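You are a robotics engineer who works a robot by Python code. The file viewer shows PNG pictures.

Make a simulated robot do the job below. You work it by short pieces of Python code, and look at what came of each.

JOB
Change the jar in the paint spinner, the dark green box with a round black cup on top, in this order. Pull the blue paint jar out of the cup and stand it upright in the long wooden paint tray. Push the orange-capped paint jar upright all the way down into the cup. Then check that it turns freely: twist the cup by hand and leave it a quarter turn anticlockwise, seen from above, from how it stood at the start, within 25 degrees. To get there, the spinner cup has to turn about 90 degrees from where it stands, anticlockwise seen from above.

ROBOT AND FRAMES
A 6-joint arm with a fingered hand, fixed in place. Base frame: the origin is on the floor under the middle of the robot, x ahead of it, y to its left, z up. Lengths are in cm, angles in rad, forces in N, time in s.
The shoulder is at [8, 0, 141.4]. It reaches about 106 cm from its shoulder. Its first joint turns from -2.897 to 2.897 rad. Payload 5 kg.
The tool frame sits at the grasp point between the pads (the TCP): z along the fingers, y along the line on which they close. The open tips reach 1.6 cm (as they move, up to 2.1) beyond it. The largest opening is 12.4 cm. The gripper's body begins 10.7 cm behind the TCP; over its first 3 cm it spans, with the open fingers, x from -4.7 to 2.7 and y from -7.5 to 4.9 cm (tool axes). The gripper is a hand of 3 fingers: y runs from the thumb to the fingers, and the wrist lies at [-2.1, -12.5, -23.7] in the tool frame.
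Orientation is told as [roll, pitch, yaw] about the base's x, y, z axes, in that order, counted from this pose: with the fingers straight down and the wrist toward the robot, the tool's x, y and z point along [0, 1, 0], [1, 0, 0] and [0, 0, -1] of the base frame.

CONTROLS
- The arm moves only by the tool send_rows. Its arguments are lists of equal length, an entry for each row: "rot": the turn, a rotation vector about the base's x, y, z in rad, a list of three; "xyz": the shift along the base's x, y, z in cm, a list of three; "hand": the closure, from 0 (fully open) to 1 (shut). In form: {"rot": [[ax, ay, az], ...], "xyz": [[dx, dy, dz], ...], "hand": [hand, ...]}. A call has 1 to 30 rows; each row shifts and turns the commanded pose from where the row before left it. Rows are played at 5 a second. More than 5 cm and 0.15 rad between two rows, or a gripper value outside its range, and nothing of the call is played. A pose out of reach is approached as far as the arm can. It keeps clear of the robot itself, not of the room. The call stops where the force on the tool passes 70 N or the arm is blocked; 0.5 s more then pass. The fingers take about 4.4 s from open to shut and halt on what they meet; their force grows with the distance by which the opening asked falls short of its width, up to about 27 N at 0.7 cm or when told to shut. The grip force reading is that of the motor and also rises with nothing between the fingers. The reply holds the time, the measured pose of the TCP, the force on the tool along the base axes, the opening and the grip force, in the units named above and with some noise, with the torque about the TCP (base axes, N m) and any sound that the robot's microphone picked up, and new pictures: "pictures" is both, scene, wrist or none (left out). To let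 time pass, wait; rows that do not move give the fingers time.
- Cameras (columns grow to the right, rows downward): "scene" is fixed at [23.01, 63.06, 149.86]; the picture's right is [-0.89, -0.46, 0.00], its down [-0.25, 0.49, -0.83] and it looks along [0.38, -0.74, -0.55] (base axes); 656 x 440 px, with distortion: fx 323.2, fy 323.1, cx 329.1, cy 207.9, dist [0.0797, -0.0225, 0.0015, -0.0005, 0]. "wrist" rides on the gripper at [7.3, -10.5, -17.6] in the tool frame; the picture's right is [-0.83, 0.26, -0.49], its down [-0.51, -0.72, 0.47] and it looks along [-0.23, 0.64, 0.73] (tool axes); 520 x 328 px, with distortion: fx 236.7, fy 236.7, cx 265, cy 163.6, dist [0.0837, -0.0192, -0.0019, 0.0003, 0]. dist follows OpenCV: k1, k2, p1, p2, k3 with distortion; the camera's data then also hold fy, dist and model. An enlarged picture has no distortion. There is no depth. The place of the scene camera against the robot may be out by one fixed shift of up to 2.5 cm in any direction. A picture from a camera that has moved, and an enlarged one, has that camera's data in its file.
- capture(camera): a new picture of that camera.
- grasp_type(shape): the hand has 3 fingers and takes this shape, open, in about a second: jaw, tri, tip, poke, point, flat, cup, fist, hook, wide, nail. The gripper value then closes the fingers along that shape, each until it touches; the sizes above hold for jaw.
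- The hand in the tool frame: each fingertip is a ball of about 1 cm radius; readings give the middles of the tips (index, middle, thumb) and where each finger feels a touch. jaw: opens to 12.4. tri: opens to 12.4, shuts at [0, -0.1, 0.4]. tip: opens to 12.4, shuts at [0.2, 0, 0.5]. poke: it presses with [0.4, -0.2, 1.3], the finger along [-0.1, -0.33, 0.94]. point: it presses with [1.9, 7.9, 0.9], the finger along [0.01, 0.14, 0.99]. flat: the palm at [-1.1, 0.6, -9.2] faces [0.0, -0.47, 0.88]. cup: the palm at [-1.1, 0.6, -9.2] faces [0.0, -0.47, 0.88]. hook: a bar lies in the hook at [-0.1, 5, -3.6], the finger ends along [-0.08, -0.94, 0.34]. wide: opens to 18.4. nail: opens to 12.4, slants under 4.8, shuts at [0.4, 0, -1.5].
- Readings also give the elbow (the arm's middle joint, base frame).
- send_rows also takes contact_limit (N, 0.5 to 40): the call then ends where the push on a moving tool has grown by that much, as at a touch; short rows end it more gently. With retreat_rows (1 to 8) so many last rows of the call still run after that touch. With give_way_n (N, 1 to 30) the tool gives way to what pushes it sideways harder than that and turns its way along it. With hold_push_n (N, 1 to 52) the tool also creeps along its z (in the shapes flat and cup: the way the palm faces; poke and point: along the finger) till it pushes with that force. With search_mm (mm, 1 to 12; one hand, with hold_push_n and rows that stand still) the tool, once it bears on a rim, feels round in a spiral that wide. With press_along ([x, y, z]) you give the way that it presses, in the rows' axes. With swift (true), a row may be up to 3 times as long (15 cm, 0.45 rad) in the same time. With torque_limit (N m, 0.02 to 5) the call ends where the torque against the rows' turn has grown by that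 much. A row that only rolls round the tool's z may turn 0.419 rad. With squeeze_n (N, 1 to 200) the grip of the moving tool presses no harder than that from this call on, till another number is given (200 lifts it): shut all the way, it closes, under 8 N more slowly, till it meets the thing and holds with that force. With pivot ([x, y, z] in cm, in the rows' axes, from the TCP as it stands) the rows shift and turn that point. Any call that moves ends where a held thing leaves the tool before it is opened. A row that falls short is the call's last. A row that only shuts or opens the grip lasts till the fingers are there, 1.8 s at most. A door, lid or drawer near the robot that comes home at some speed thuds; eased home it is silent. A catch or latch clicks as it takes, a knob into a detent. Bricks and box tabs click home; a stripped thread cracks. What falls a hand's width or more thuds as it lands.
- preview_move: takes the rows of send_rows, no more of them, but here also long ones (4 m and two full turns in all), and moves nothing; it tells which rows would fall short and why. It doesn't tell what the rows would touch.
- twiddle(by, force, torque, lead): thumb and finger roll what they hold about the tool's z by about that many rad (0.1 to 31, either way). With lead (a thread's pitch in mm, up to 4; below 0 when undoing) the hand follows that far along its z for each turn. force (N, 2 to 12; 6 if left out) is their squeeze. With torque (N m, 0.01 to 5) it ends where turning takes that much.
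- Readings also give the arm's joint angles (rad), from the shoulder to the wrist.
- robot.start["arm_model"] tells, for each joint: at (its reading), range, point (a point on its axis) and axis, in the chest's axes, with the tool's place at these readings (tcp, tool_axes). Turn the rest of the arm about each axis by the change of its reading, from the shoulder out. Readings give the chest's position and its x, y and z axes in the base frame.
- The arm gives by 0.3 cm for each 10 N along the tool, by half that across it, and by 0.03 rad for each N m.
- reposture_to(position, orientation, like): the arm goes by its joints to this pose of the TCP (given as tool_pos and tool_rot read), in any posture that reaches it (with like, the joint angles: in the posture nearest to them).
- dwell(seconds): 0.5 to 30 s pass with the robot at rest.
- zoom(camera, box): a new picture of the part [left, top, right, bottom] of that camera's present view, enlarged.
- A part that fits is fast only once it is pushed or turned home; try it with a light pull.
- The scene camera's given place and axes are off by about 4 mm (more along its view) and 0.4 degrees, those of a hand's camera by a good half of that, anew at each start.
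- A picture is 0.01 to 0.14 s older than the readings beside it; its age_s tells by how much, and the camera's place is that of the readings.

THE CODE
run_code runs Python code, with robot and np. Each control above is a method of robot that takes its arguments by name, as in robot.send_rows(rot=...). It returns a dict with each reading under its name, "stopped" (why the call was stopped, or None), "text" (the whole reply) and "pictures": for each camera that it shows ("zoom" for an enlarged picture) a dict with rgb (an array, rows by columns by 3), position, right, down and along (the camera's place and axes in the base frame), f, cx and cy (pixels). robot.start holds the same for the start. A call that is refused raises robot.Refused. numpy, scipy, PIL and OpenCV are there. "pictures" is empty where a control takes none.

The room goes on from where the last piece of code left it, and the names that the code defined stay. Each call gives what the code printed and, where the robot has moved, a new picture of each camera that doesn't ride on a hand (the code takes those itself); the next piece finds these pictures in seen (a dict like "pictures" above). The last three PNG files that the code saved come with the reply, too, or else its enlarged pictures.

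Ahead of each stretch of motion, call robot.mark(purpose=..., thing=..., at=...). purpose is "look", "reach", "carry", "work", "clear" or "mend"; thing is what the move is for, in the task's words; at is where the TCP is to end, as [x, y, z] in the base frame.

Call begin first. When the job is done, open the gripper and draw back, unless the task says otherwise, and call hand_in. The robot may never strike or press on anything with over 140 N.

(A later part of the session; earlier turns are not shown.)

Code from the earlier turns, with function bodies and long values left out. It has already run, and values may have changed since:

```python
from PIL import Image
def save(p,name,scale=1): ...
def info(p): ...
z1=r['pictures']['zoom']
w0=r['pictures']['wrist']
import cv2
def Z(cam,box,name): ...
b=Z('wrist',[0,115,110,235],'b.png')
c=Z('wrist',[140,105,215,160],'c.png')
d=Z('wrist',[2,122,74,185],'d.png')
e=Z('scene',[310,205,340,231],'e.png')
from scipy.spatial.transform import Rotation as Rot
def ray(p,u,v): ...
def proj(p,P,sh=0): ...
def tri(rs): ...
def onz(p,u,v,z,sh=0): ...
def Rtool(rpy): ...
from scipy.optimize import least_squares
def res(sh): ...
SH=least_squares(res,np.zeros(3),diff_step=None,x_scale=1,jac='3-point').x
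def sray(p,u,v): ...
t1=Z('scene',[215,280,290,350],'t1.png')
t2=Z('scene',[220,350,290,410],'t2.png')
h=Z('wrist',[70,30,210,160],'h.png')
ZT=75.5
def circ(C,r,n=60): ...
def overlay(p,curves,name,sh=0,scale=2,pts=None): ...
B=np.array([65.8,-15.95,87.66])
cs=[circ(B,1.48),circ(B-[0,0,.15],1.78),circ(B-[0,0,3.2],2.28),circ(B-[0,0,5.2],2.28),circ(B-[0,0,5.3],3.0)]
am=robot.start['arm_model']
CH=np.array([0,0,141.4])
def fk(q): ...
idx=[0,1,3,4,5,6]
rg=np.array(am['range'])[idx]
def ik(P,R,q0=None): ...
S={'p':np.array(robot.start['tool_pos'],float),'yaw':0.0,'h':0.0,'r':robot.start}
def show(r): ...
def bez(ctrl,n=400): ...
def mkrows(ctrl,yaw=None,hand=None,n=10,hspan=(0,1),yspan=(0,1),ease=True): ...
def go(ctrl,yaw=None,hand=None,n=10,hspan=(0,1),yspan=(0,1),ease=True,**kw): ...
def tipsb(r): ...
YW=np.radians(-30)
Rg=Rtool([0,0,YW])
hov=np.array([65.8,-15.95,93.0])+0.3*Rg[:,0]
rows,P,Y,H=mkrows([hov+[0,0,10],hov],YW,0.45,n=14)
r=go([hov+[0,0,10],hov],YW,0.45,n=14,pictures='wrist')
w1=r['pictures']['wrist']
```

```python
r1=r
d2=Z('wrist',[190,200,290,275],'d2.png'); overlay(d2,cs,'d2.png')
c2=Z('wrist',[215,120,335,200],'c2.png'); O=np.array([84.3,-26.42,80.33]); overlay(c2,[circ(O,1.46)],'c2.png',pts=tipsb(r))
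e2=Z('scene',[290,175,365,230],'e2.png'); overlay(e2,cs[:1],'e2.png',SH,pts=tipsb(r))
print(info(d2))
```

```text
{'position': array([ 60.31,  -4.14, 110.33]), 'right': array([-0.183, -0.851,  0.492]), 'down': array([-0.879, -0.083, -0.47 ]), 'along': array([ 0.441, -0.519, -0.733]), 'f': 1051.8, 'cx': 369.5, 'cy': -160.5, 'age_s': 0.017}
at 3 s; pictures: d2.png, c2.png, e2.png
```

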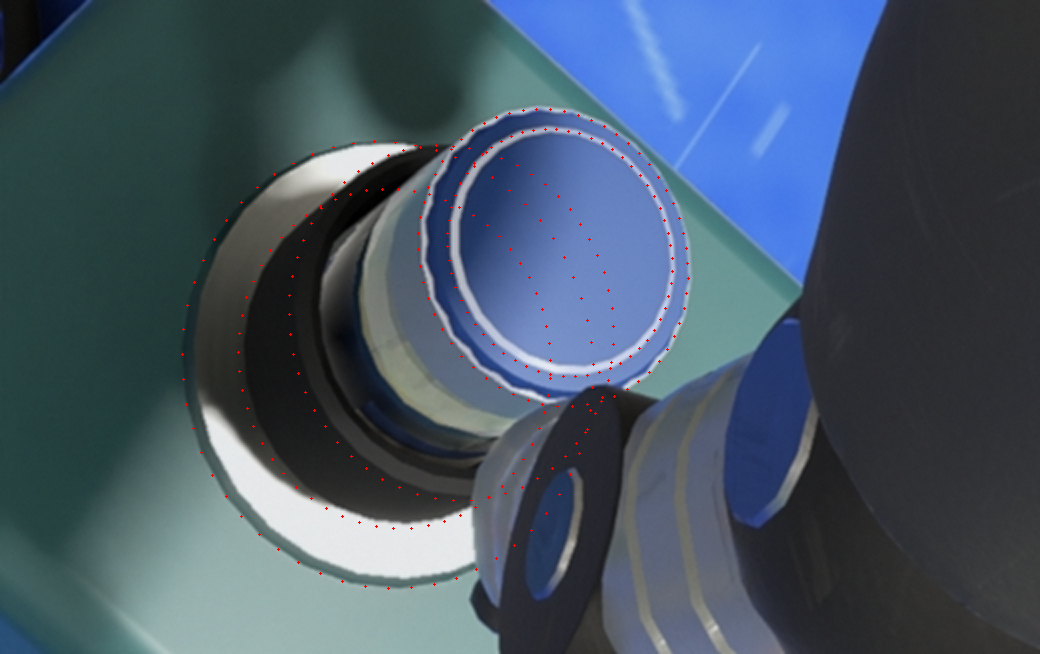

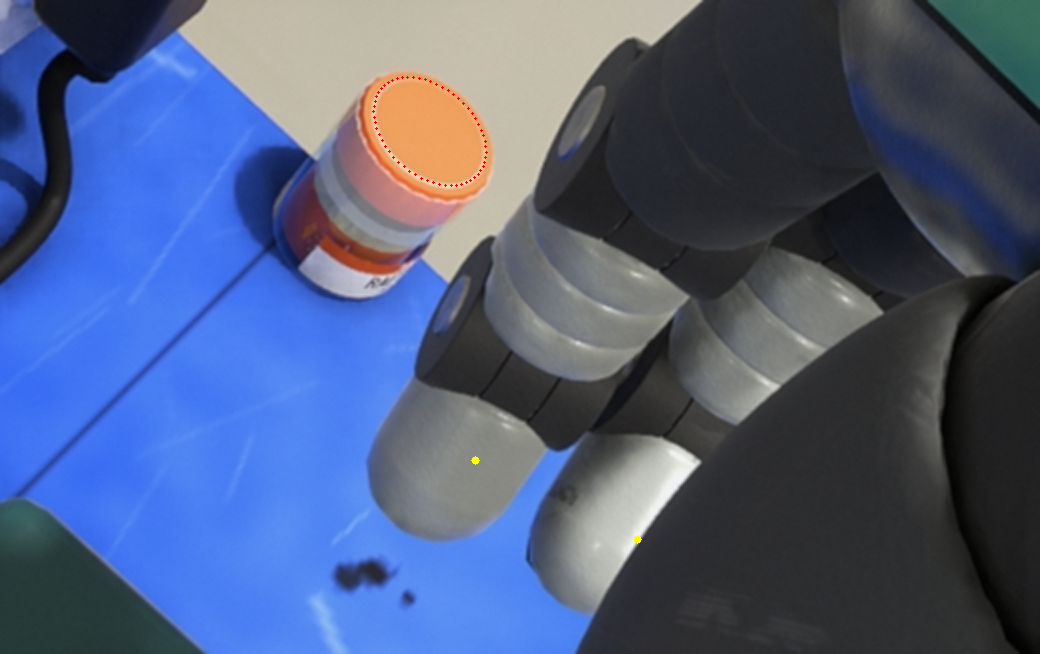

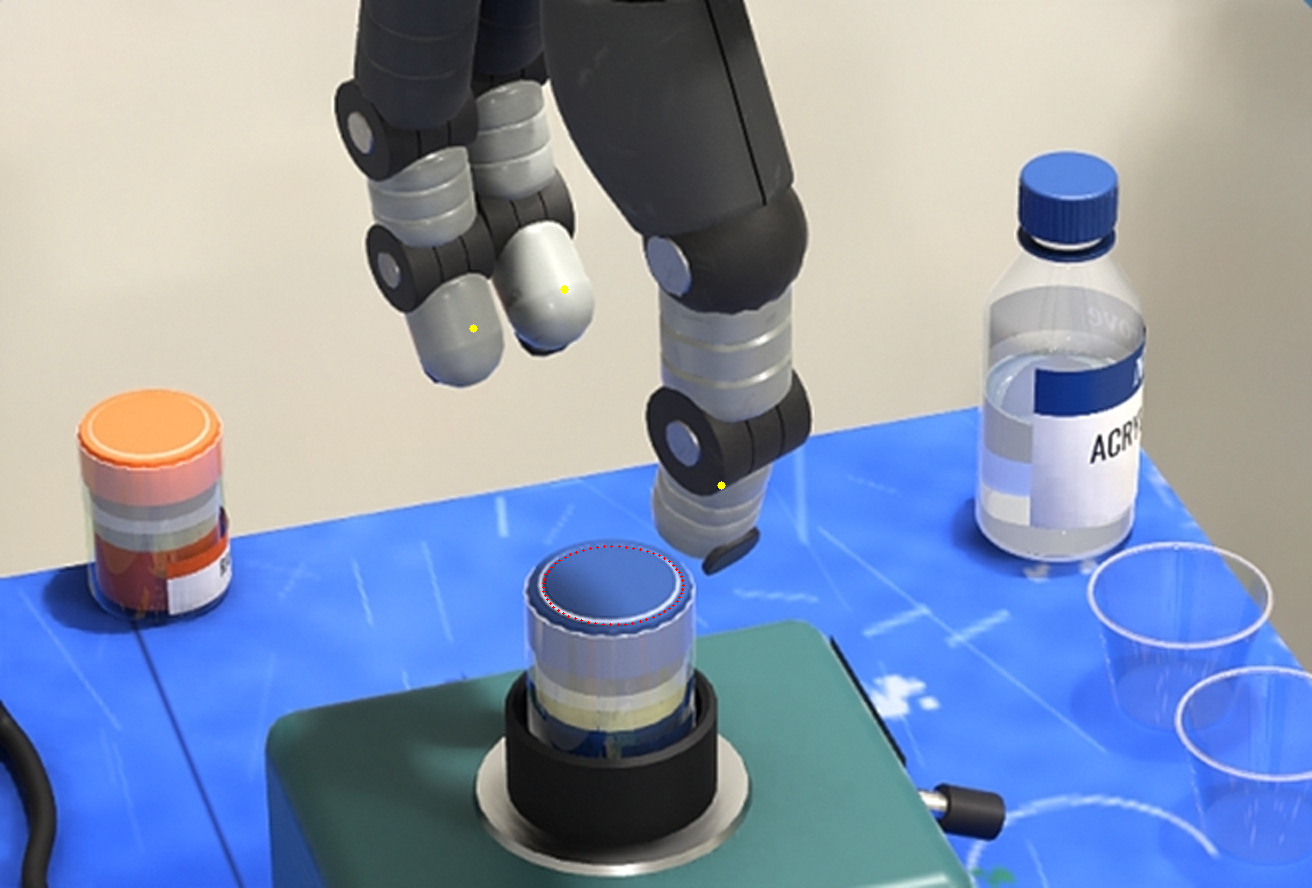

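```python
def avg(n=12):
    rs=[robot.capture(camera='wrist') for _ in range(n)]
    return rs
rs=avg(6); print(rs[0].keys()); print(rs[0]['text'])
for x in rs: print(x.get('tool_pos'),x.get('fingertips'),x['pictures']['wrist']['position'])
ft=Z('wrist',[250,160,300,200],'ft.png'); overlay(ft,[],'ft.png',pts=tipsb(r1)); print(info(ft))
fs=Z('scene',[303,183,343,213],'fs.png'); overlay(fs,[],'fs.png',SH,pts=tipsb(r1)); print(info(fs))
```

```text
dict_keys(['stopped', 'text', 'taken', 'pictures'])
taken
None None [ 60.31  -4.14 110.33]
None None [ 60.31  -4.14 110.33]
None None [ 60.31  -4.14 110.33]
None None [ 60.31  -4.14 110.33]
None None [ 60.31  -4.14 110.33]
None None [ 60.31  -4.14 110.33]
{'position': array([ 60.31,  -4.14, 110.33]), 'right': array([-0.183, -0.851,  0.492]), 'down': array([-0.879, -0.083, -0.47 ]), 'along': array([ 0.441, -0.519, -0.733]), 'f': 1939.6, 'cx': 178.2, 'cy': 29.6, 'age_s': 0.017}
{'position': array([ 23.01,  63.06, 149.86]), 'right': array([-0.888, -0.46 ,  0.   ]), 'down': array([-0.253,  0.489, -0.834]), 'along': array([ 0.383, -0.741, -0.551]), 'f': 4779.8, 'cx': 418.1, 'cy': 367.9, 'age_s': 0.014}
at 3 s; pictures: ft.png, fs.png
```

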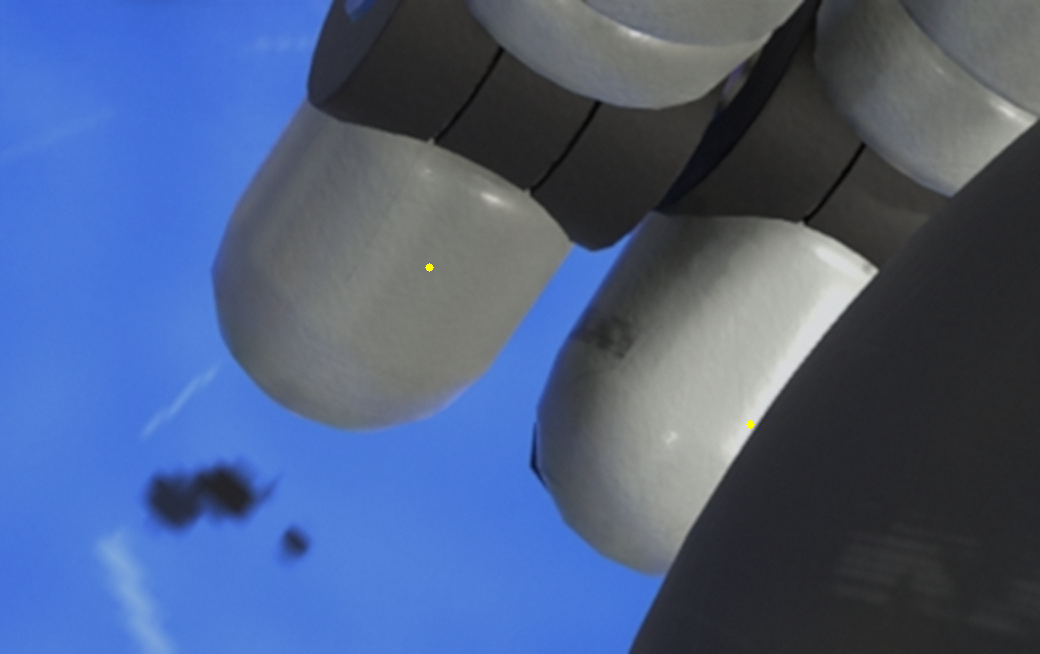

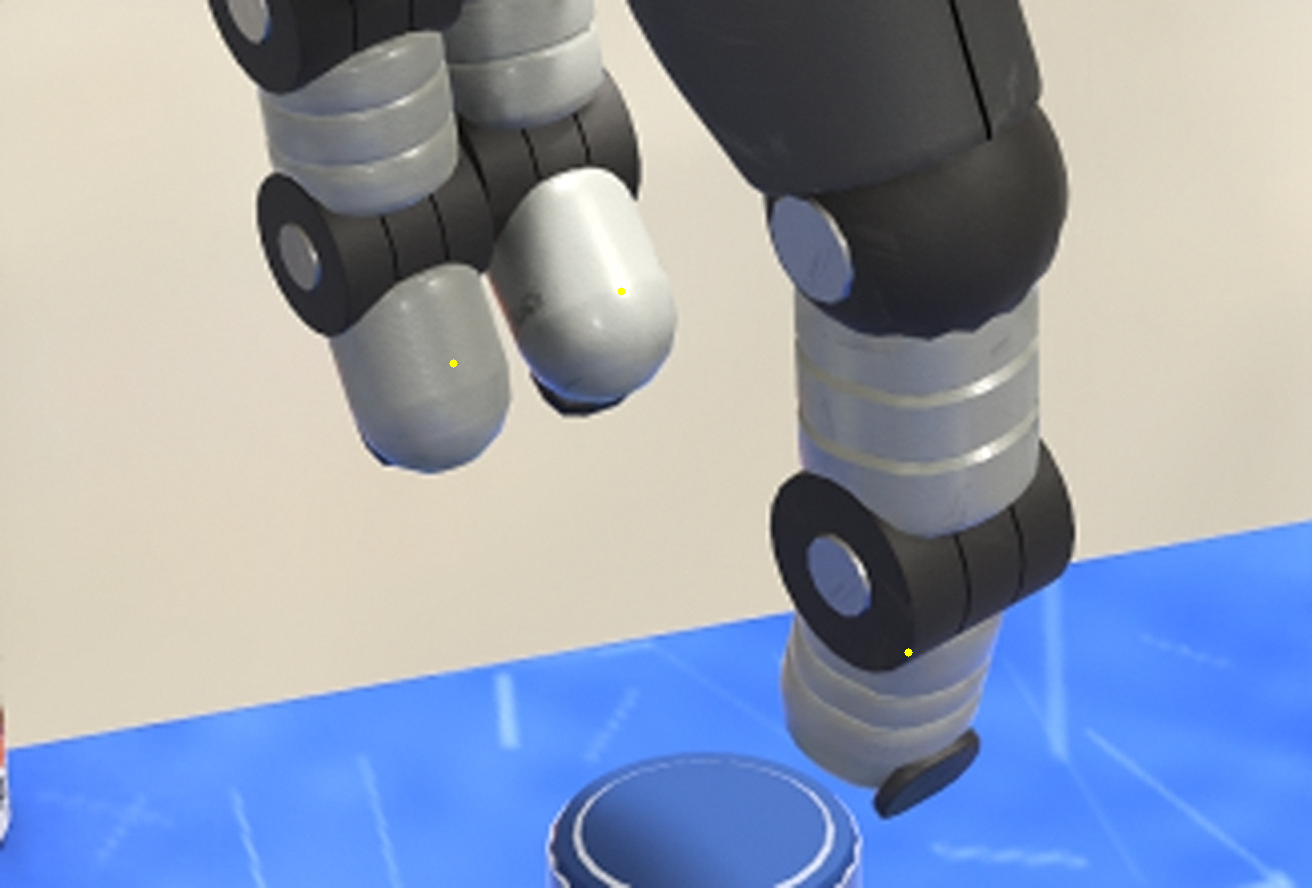

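```python
T=tipsb(r1)
for i,(uw,us) in enumerate([((360,283),(431,393)),((682,428),(594,320))]):
    P,er=tri([ray(ft,uw[0]/2,uw[1]/2),sray(fs,us[0]/2,us[1]/2)]); print(P,er,P-T[i],Rg.T@(P-T[i]))
print(tri([ray(d,186.5,102),ray(d2,564/2,250/2)]), tri([ray(d,186.5,102),ray(d2,564/2,250/2),sray(e,322,112.7)]))
print(tri([ray(c,236,144),ray(c2,430/2,131/2)]))
print(tri([ray(b,379,144),ray(c2,362/2,574/2)]))
```

```text
[ 69.76  -16.772  92.024] [array([0.04, 0.02, 0.01]), array([-0.04, -0.02, -0.01])] [ 0.023  0.383 -0.23 ] [ 0.343 -0.172  0.23 ]
[ 68.796 -18.904  92.14 ] [array([0.04, 0.02, 0.  ]), array([-0.04, -0.02, -0.  ])] [ 0.099  0.374 -0.234] [ 0.374 -0.101  0.234]
(array([ 65.759, -15.973,  87.65 ]), [array([ 0.02, -0.  ,  0.01]), array([-0.02,  0.  , -0.01])]) (array([ 65.795, -15.959,  87.667]), [array([0.06, 0.01, 0.03]), array([ 0.02,  0.01, -0.  ]), array([-0.07, -0.02, -0.03])])
(array([ 84.25, -26.43,  80.3 ]), [array([0.03, 0.  , 0.02]), array([-0.03, -0.  , -0.02])])
(array([ 75.376, -25.505,  75.526]), [array([ 0.04, -0.  ,  0.02]), array([-0.04,  0.  , -0.02])])
at 3 s; pictures: none, as the robot has not moved
```

```python
B=np.array([65.78,-15.96,87.66]); O=np.array([84.27,-26.43,80.31])
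G=np.array([65.85,-15.98,87.25])
robot.mark(purpose='reach',thing='blue paint jar',at=G.tolist())
r=go([G+[0,0,3],G],hand=0.54,n=6)
def shut(h,n=2,**kw):
    r=robot.send_rows(xyz=[[0,0,0]]*n,rot=[[0,0,0]]*n,hand=[h]*n,**kw); S.update(h=h,r=r); show(r); return r
r=shut(1.0,n=3,squeeze_n=18)
rg1=r
d3=Z('wrist',[200,175,320,265],'d3.png'); overlay(d3,cs,'d3.png',pts=tipsb(r))
e3=Z('scene',[300,195,352,235],'e3.png'); overlay(e3,cs[:1],'e3.png',SH,pts=tipsb(r))
```

```text
time: 5.0
tool_pos: [65.71, -16.11, 87.14]
tool_rot: [0.0, -0.001, -0.519]
force: [0.3, 0.4, 0.3]
ft_torque: [-0.02, -0.01, 0.01]
gripper_width: 5.68
gripper_force: 0.1
shape: jaw
fingertips: [[0.81, 3.85, 0.55], [-1.44, 3.75, 0.49], [-0.05, -4.0, 0.39]]
joint angles: [0.253, 0.187, 0.0, 1.754, -0.166, -1.316, 0.257]
elbow: [19.07, -2.69, 101.44]
joints allow a turn about the tool's z of: [1.571, -3.142]
chest position: [-0.03, -0.02, 141.26]
chest axes: [[1.0, 0.0004, -0.0001], [-0.0004, 1.0, 0.0], [0.0001, 0.0, 1.0]]
time: 7.2
tool_pos: [65.68, -16.1, 87.13]
tool_rot: [0.0, -0.001, -0.519]
force: [0.7, 0.1, 0.2]
mean force: [0.03, 0.03, 0.26]
ft_torque: [0.01, -0.02, 0.03]
gripper_width: 2.65
gripper_force: 12.6
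shape: jaw
fingertips: [[0.93, 2.26, 0.49], [-1.51, 2.02, 0.38], [0.04, -2.46, 0.29]]
touch: [[0.66, 1.65, 0.57], [-1.08, 1.4, 0.4], [-0.03, -1.57, 0.38]]
joint angles: [0.253, 0.187, 0.0, 1.756, -0.166, -1.316, 0.257]
elbow: [19.07, -2.69, 101.44]
joints allow a turn about the tool's z of: [1.571, -3.142]
chest position: [-0.04, -0.02, 141.26]
chest axes: [[1.0, 0.0004, 0.0], [-0.0004, 1.0, 0.0], [0.0, 0.0, 1.0]]
at 7 s; pictures: scene, d3.png, e3.png
```

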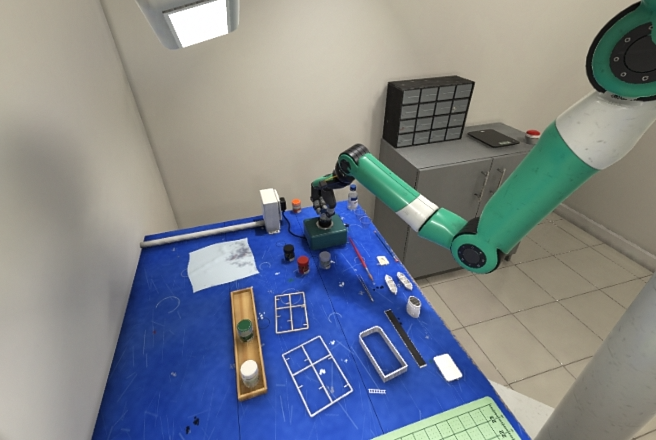

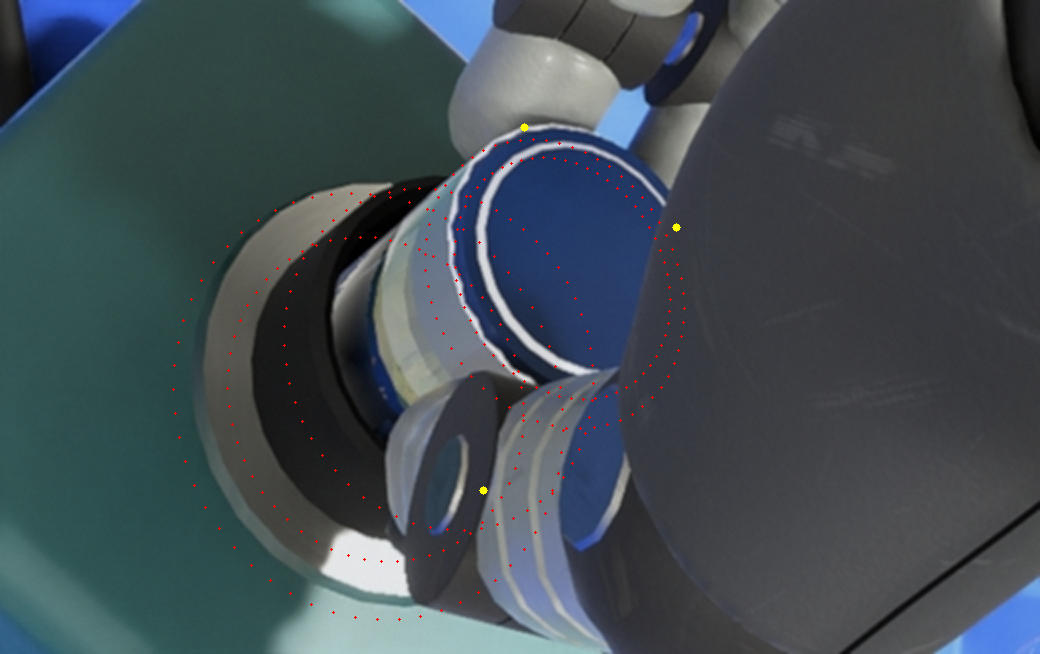

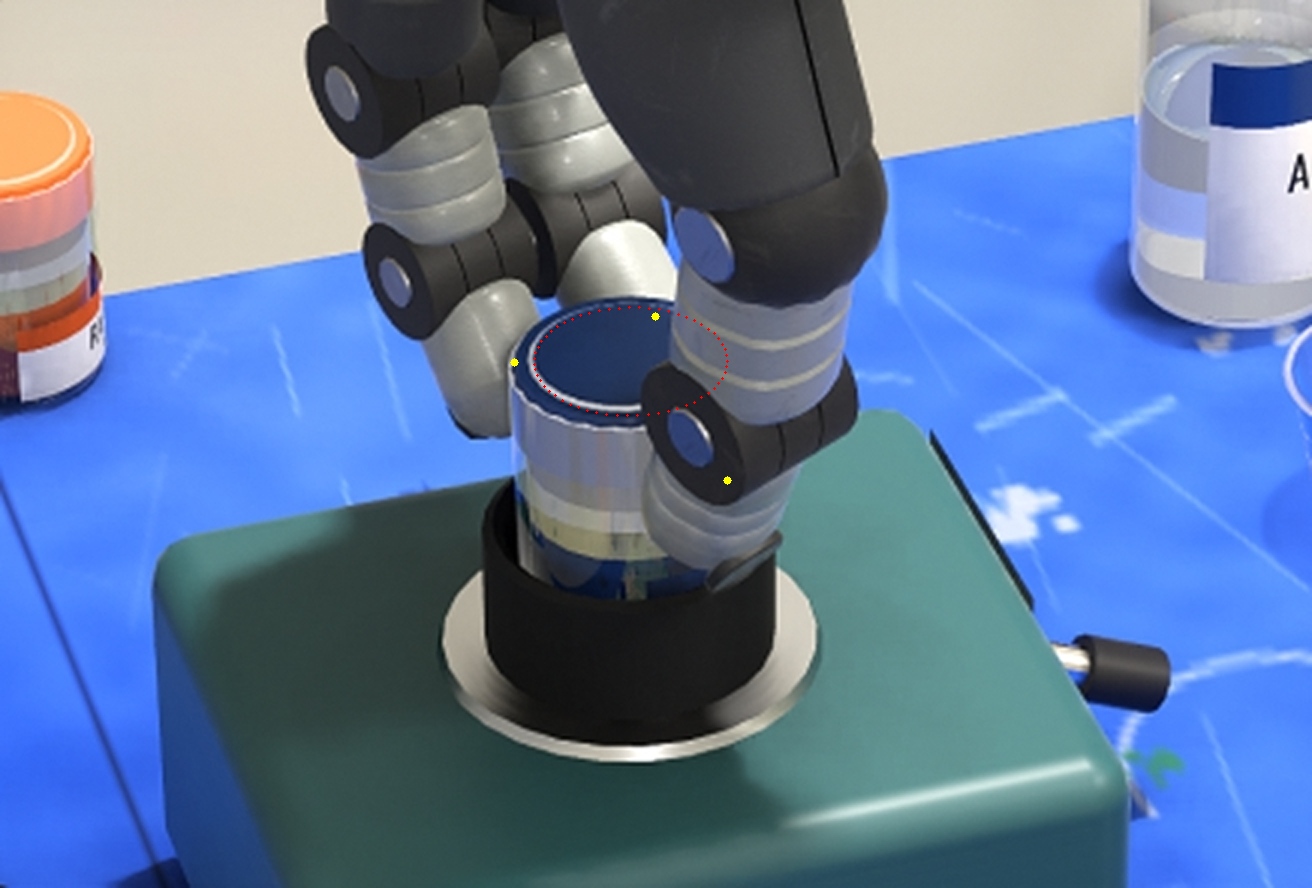

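```python
up=S['p']+[0,0,3.6]
robot.mark(purpose='work',thing='blue paint jar',at=up.tolist())
r=go([up],n=8,contact_limit=20)
d4=Z('wrist',[190,175,320,275],'d4.png'); overlay(d4,cs[2:],'d4.png')
e4=Z('scene',[300,190,352,235],'e4.png'); overlay(e4,cs[2:],'e4.png',SH)
```

```text
time: 9.4
tool_pos: [65.68, -16.21, 90.81]
tool_rot: [0.0, -0.001, -0.519]
force: [0.2, -0.1, -1.5]
ft_torque: [-0.01, 0.02, 0.01]
gripper_width: 2.61
gripper_force: 17.3
shape: jaw
fingertips: [[0.93, 2.26, 0.49], [-1.61, 2.14, 0.42], [0.04, -2.46, 0.29]]
touch: [[0.55, 1.66, 0.54], [-1.25, 1.38, 0.32], [0.03, -1.6, 0.33]]
joint angles: [0.253, 0.211, 0.0, 1.824, -0.162, -1.41, 0.241]
elbow: [20.3, -3.26, 101.56]
joints allow a turn about the tool's z of: [1.396, -2.094]
chest position: [-0.04, -0.02, 141.26]
chest axes: [[1.0, 0.0004, 0.0], [-0.0004, 1.0, 0.0], [0.0, 0.0, 1.0]]
at 9 s; pictures: scene, d4.png, e4.png
```

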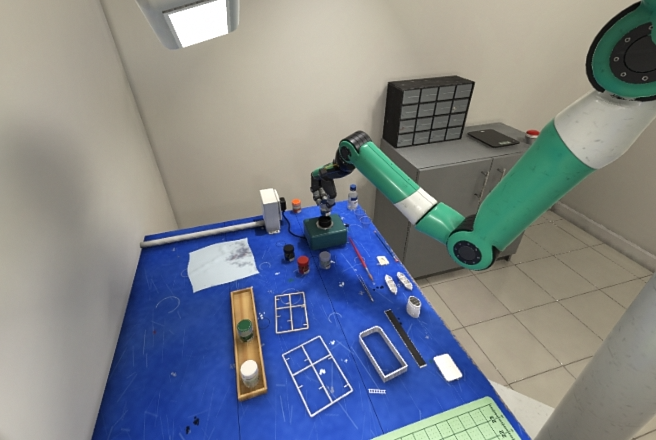

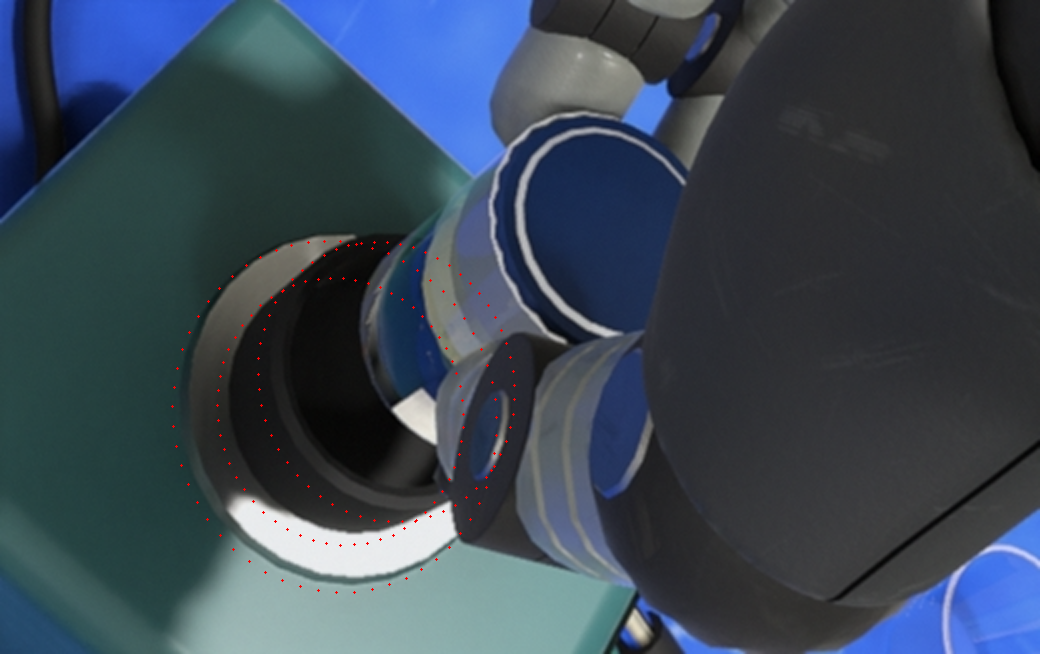

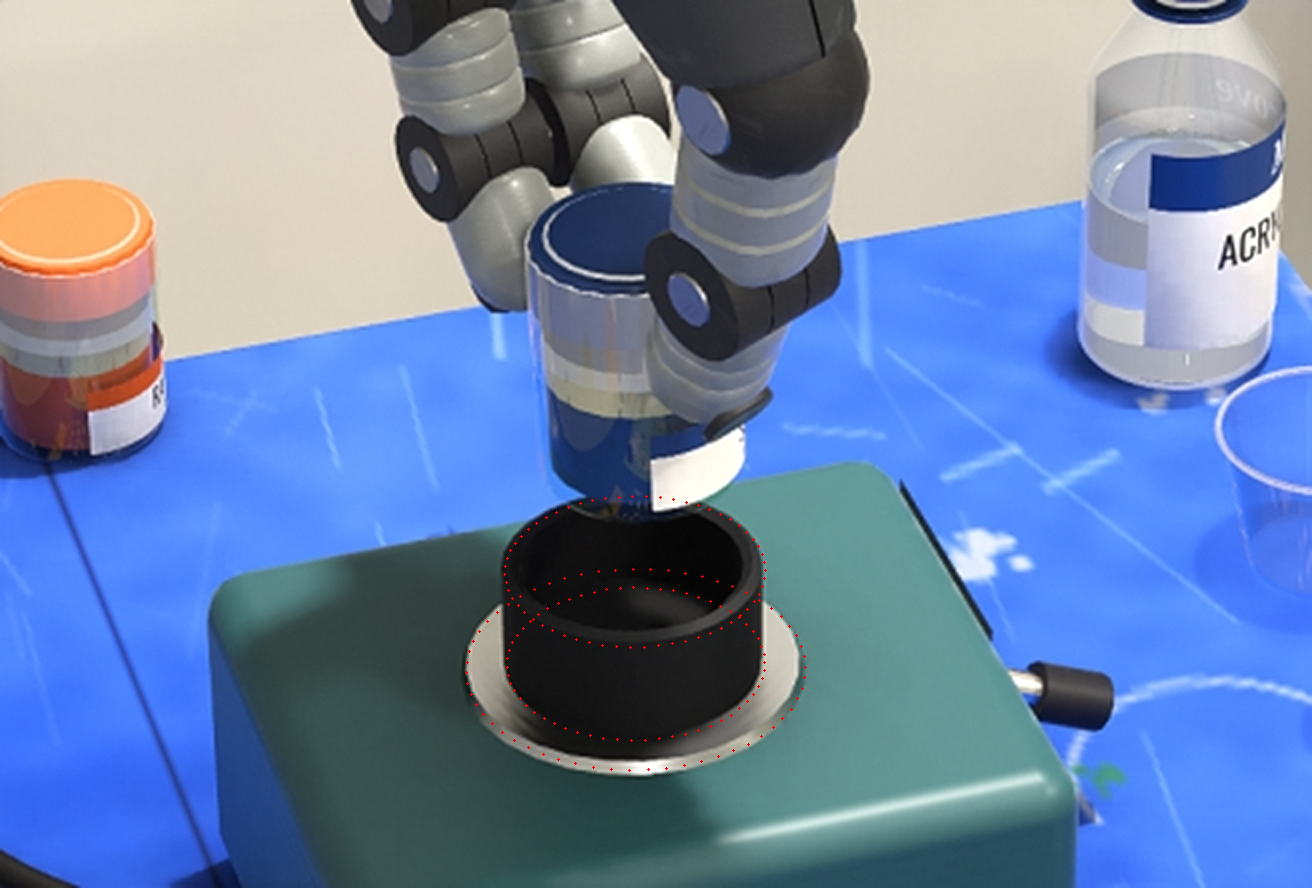

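```python
TR=np.array([71.1,22.0,83.4])
robot.mark(purpose='carry',thing='blue paint jar',at=[71.1,22.0,80.3])
r=go([S['p']+[0,3,4],TR+[0,-4,14],TR],yaw=0.0,n=18,pictures='wrist')
def line(a,b,n=40): return np.linspace(a,b,n)
tc=np.array([[77.614,19.505,77.3],[73.372,15.251,77.3],[52.061,36.554,77.3],[56.293,40.853,77.3]])
tl=[line(tc[i],tc[(i+1)%4],60 if i%2 else 12) for i in range(4)]
overlay(r['pictures']['wrist'],tl,'o1.png')
d5=Z('wrist',[150,150,340,300],'d5.png'); overlay(d5,tl,'d5.png')
e5=Z('scene',[210,260,290,345],'e5.png'); overlay(e5,tl,'e5.png',SH)
```

```text
time: 13.5
tool_pos: [70.97, 21.87, 83.33]
tool_rot: [-0.001, 0.003, -0.002]
force: [0.9, 0.2, -0.5]
ft_torque: [-0.01, 0.05, 0.04]
gripper_width: 2.59
gripper_force: 18.3
shape: jaw
fingertips: [[0.93, 2.26, 0.49], [-1.5, 2.08, 0.32], [0.04, -2.46, 0.29]]
touch: [[0.44, 1.71, 0.52], [-1.16, 1.47, 0.39], [0.02, -1.66, 0.3]]
joint angles: [-0.374, 0.335, 0.0, 1.442, -0.243, -1.18, 0.401]
elbow: [24.24, 6.25, 103.4]
joints allow a turn about the tool's z of: [1.571, -1.92]
chest position: [-0.03, -0.02, 141.26]
chest axes: [[1.0, 0.0004, -0.0001], [-0.0004, 1.0, 0.0], [0.0001, 0.0, 1.0]]
at 13 s; pictures: scene, o1.png, d5.png, e5.png
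```

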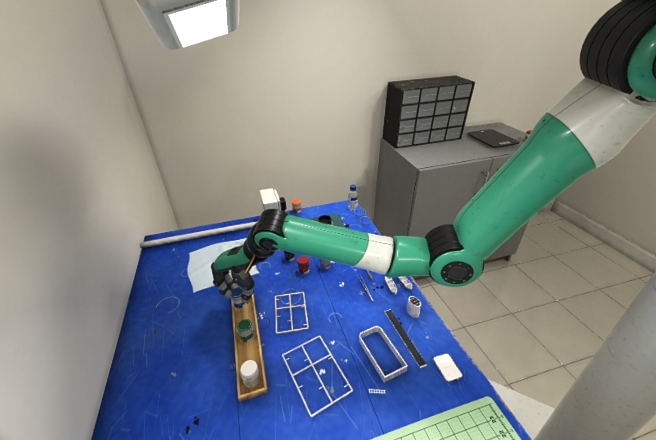

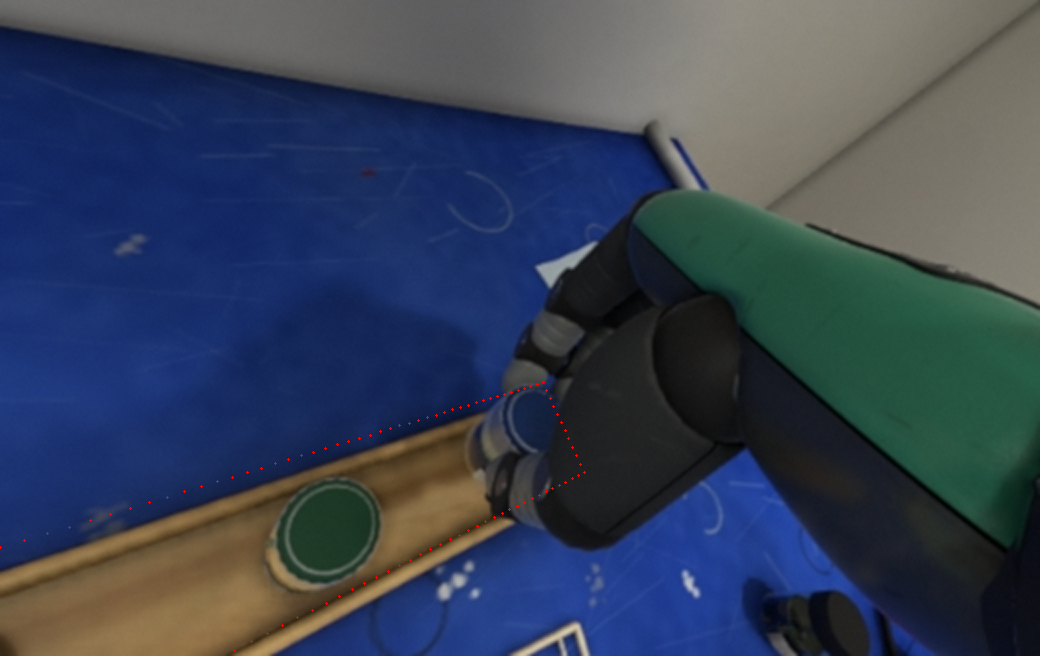

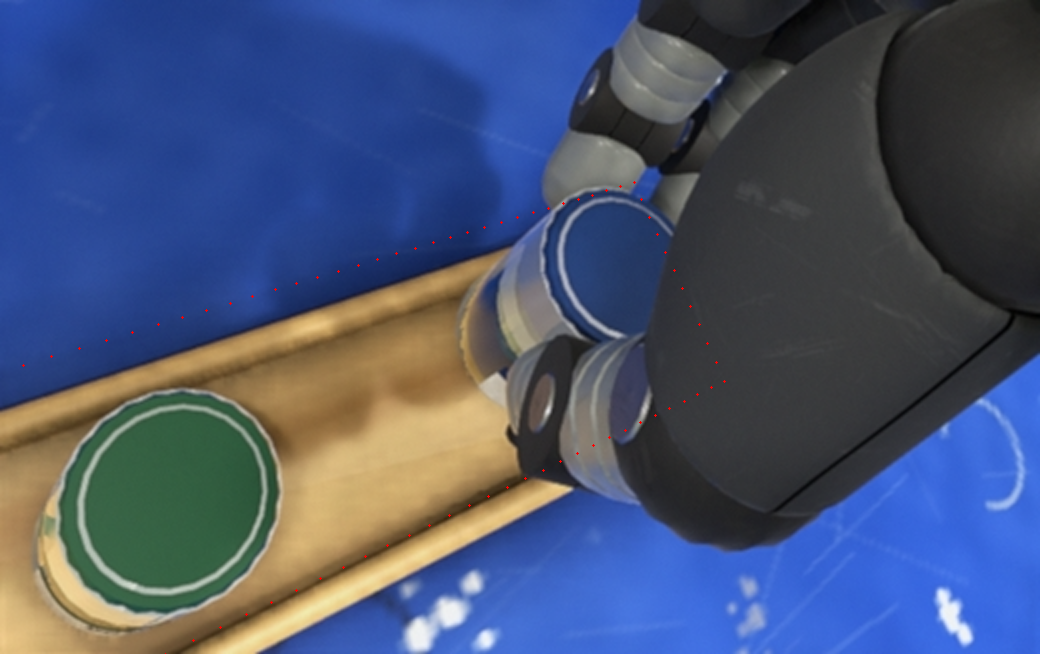

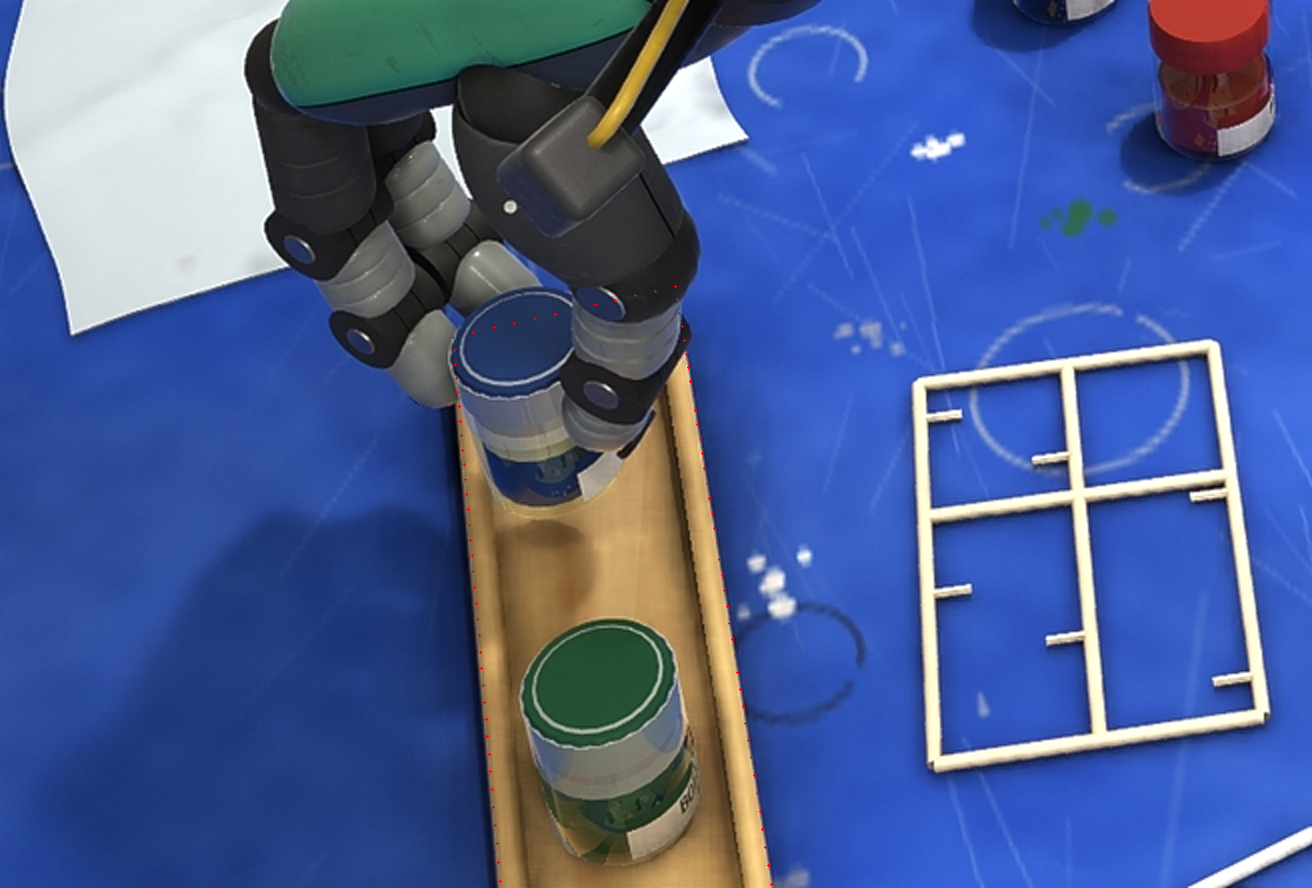

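```python
from scipy.ndimage import map_coordinates, gaussian_filter
def fitcirc(p,uv,C0,rad=None,sh=0,z=None,n=(0,0,1)):
    uv=np.array(uv,float); rs=[ray(p,*q) for q in uv]; o=rs[0][0]+sh; D=np.array([x[1] for x in rs]); n=np.array(n,float)
    def rr(x):
        C=np.array([x[0],x[1],z if z is not None else x[2]]); R=rad if rad is not None else x[2]
        P=o+D*(((C-o)@n)/(D@n))[:,None]; return (np.linalg.norm(P-C,axis=1)-R)/np.linalg.norm(C-o)*25
    x0=[C0[0],C0[1]]+([] if (z is not None and rad is not None) else [C0[2] if z is None else 1.5])
    s=least_squares(rr,x0,loss='soft_l1',f_scale=0.01); return s.x,np.median(np.abs(s.fun))
def ringpts(p,C,rad,sh=0,w=0.16,thr=18):
    g=p['rgb'].astype(float).min(2); out=[]
    for t in np.linspace(0,2*np.pi,90,endpoint=False):
        rr=np.linspace(rad-w,rad+w,33); P=np.array(C)+np.stack([rr*np.cos(t),rr*np.sin(t),0*rr],1)
        q=proj(p,P,sh); v=map_coordinates(g,[q[:,1],q[:,0]],order=1); k=v.argmax()
        if 3<k<29 and v[k]-max(v[:k].min(),v[k:].min())>thr:
            ww=np.clip(v-(v[k]-thr*.9),0,None); out.append((q*ww[:,None]).sum(0)/ww.sum())
    return np.array(out)
def ring(p,uv,C0,sh=0,rad=None,z=None):
    x,_=fitcirc(p,uv,C0,rad=RR,sh=sh)
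    for _ in range(2):
        q=ringpts(p,x,RR,sh); x,er=fitcirc(p,q,x,rad=RR,sh=sh)
    return x,er,len(q)
for p,sh in((d,0),(d2,0),(e,SH)):
    q=ringpts(p,B,1.45,sh); print(len(q),fitcirc(p,q,B,z=87.66,sh=sh))
RR=1.435
print('held',ring(d5,np.array([(563,250),(575,210),(608,197),(650,210),(585,312),(620,335)])/2,[71,22,84]))
print('green',ring(d5,np.array([(82,510),(180,408),(265,490),(160,592)])/2,[64,28,81]))
print('held scene',ring(e5,np.array([(462,355),(480,310),(530,293),(505,388),(550,377)])/2,[71,22,84],SH))
print('green scene',ring(e5,np.array([(533,690),(610,624),(664,668),(590,731)])/2,[64,28,81],SH))
print('spot',tri([ray(d5,450/2,610/2),sray(e5,772/2,581/2)]),tri([ray(d5,953/2,617/2),sray(e5,937/2,146/2)]))
print('green tri',tri([ray(d5,174/2,499/2),sray(e5,599/2,678/2)]),'blue tri',tri([ray(d5,626/2,267/2),sray(e5,522/2,340/2)]))
for z in (77.0,):
    for uv in [(0,410),(500,250),(230,654),(565,493),(190,388),(460,294),(190,640),(520,480)]:
        P=onz(d5,uv[0]/2,uv[1]/2,z); print(uv,P,(P[0]+P[1])/2**.5)
print('held d3',ring(d3,np.array([(482,240),(500,175),(560,145),(630,170),(510,320),(570,368)])/2,B))
print('held d4',ring(d4,np.array([(520,210),(540,150),(590,130),(660,155),(545,285),(600,330)])/2,B))
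```

```text
90 (array([ 65.779, -15.973,   1.441]), np.float64(0.0017012359052151317))
90 (array([ 65.83 , -16.001,   1.44 ]), np.float64(0.0031220658368858543))
50 (array([ 65.916, -15.997,   1.46 ]), np.float64(0.0007994410590376008))
held (array([71.061, 21.774, 83.731]), np.float64(0.0052173848845191275), 61)
green (array([64.611, 27.252, 81.119]), np.float64(0.0041745763012661224), 90)
held scene (array([70.337, 23.449, 84.843]), np.float64(0.004343111891521055), 84)
green scene (array([64.159, 28.747, 81.82 ]), np.float64(0.0012382130978668558), 90)
spot (array([66.261, 20.081, 74.634]), [array([ 0.22,  0.35, -0.08]), array([-0.22, -0.35,  0.08])]) (array([70.058,  7.343, 77.565]), [array([-0.1 ,  0.15, -0.19]), array([ 0.1 , -0.15,  0.19])])
green tri (array([65.116, 27.368, 79.681]), [array([0.28, 0.26, 0.03]), array([-0.28, -0.26, -0.03])]) blue tri (array([74.01 , 19.957, 79.365]), [array([0.23, 0.14, 0.08]), array([-0.23, -0.14, -0.08])])
(0, 410) [65.577 30.607 77.   ] 68.01296432941278
(500, 250) [73.785 22.405 77.   ] 68.01653011047958
(230, 654) [63.314 24.533 77.   ] 62.11716951129903
(565, 493) [68.876 18.716 77.   ] 61.937162992336596
(190, 388) [67.423 27.65  77.   ] 67.22669961243633
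(460, 294) [72.166 22.962 77.   ] 67.26563891721014
(190, 640) [63.279 25.351 77.   ] 62.67117031148959
(520, 480) [68.69  19.917 77.   ] 62.65455186924904
held d3 (array([ 66.025, -16.304,  87.668]), np.float64(0.005178813662911936), 63)
held d4 (array([ 65.963, -16.256,  91.282]), np.float64(0.0060066432720456055), 63)
at 13 s; pictures: none, as the robot has not moved
```

```python
RR=1.44
p0=S['p'].copy(); tg=p0+[-0.48,-0.5,-3.3]
robot.mark(purpose='carry',thing='blue paint jar',at=[float(tg[0]),float(tg[1]),80.5])
xyz=[[-.2,-.2,-.2],[-.2,-.22,-.35],[-.08,-.08,-.45],[0,0,-.45],[0,0,-.4],[0,0,-.3]]+[[0,0,-.2]]*7
def rows_(xyz,**kw):
    n=len(xyz); r=robot.send_rows(xyz=[list(map(float,v)) for v in xyz],rot=[[0,0,0]]*n,hand=[S['h']]*n,**kw)
    S['p']=S['p']+np.sum(xyz,0); S['r']=r
    if r['stopped']: S['p']=np.array(r['tool_pos'],float); print('STOPPED',r['stopped'])
    show(r); return r
r=rows_(xyz,contact_limit=3)
d6=Z('wrist',[150,150,340,300],'d6.png'); save(d6,'d6.png',2)
e6=Z('scene',[215,275,275,345],'e6.png'); save(e6,'e6.png',2)
print('held',ring(d6,np.array([(563,250),(575,210),(608,197),(650,210),(585,312),(620,335)])/2,[71,22,81]))
```

```text
STOPPED stopped in row 11: the force on the tool changed by as much as was asked; the commanded pose now lies on the row's line, as far along as the tool got
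time: 16.2
tool_pos: [70.49, 21.39, 80.5]
tool_rot: [-0.001, 0.003, -0.002]
force: [0.3, 0.1, -1.0]
ft_torque: [-0.02, -0.05, 0.01]
gripper_width: 2.52
gripper_force: 18.5
shape: jaw
fingertips: [[0.75, 2.31, 0.48], [-1.63, 1.99, 0.39], [0.02, -2.43, 0.43]]
touch: [[0.45, 1.69, 0.5], [-1.13, 1.42, 0.42], [0.04, -1.56, 0.37]]
joint angles: [-0.368, 0.316, 0.0, 1.395, -0.246, -1.114, 0.414]
elbow: [23.62, 5.94, 103.29]
joints allow a turn about the tool's z of: [1.571, -1.745]
chest position: [-0.04, -0.02, 141.26]
chest axes: [[1.0, 0.0004, 0.0], [-0.0004, 1.0, 0.0], [0.0, 0.0, 1.0]]
stopped in row 11: the force on the tool changed by as much as was asked; the commanded pose now lies on the row's line, as far along as the tool got
held (array([70.634, 21.472, 81.086]), np.float64(0.0065111941070399824), 57)
at 16 s; pictures: scene, d6.png, e6.png
```

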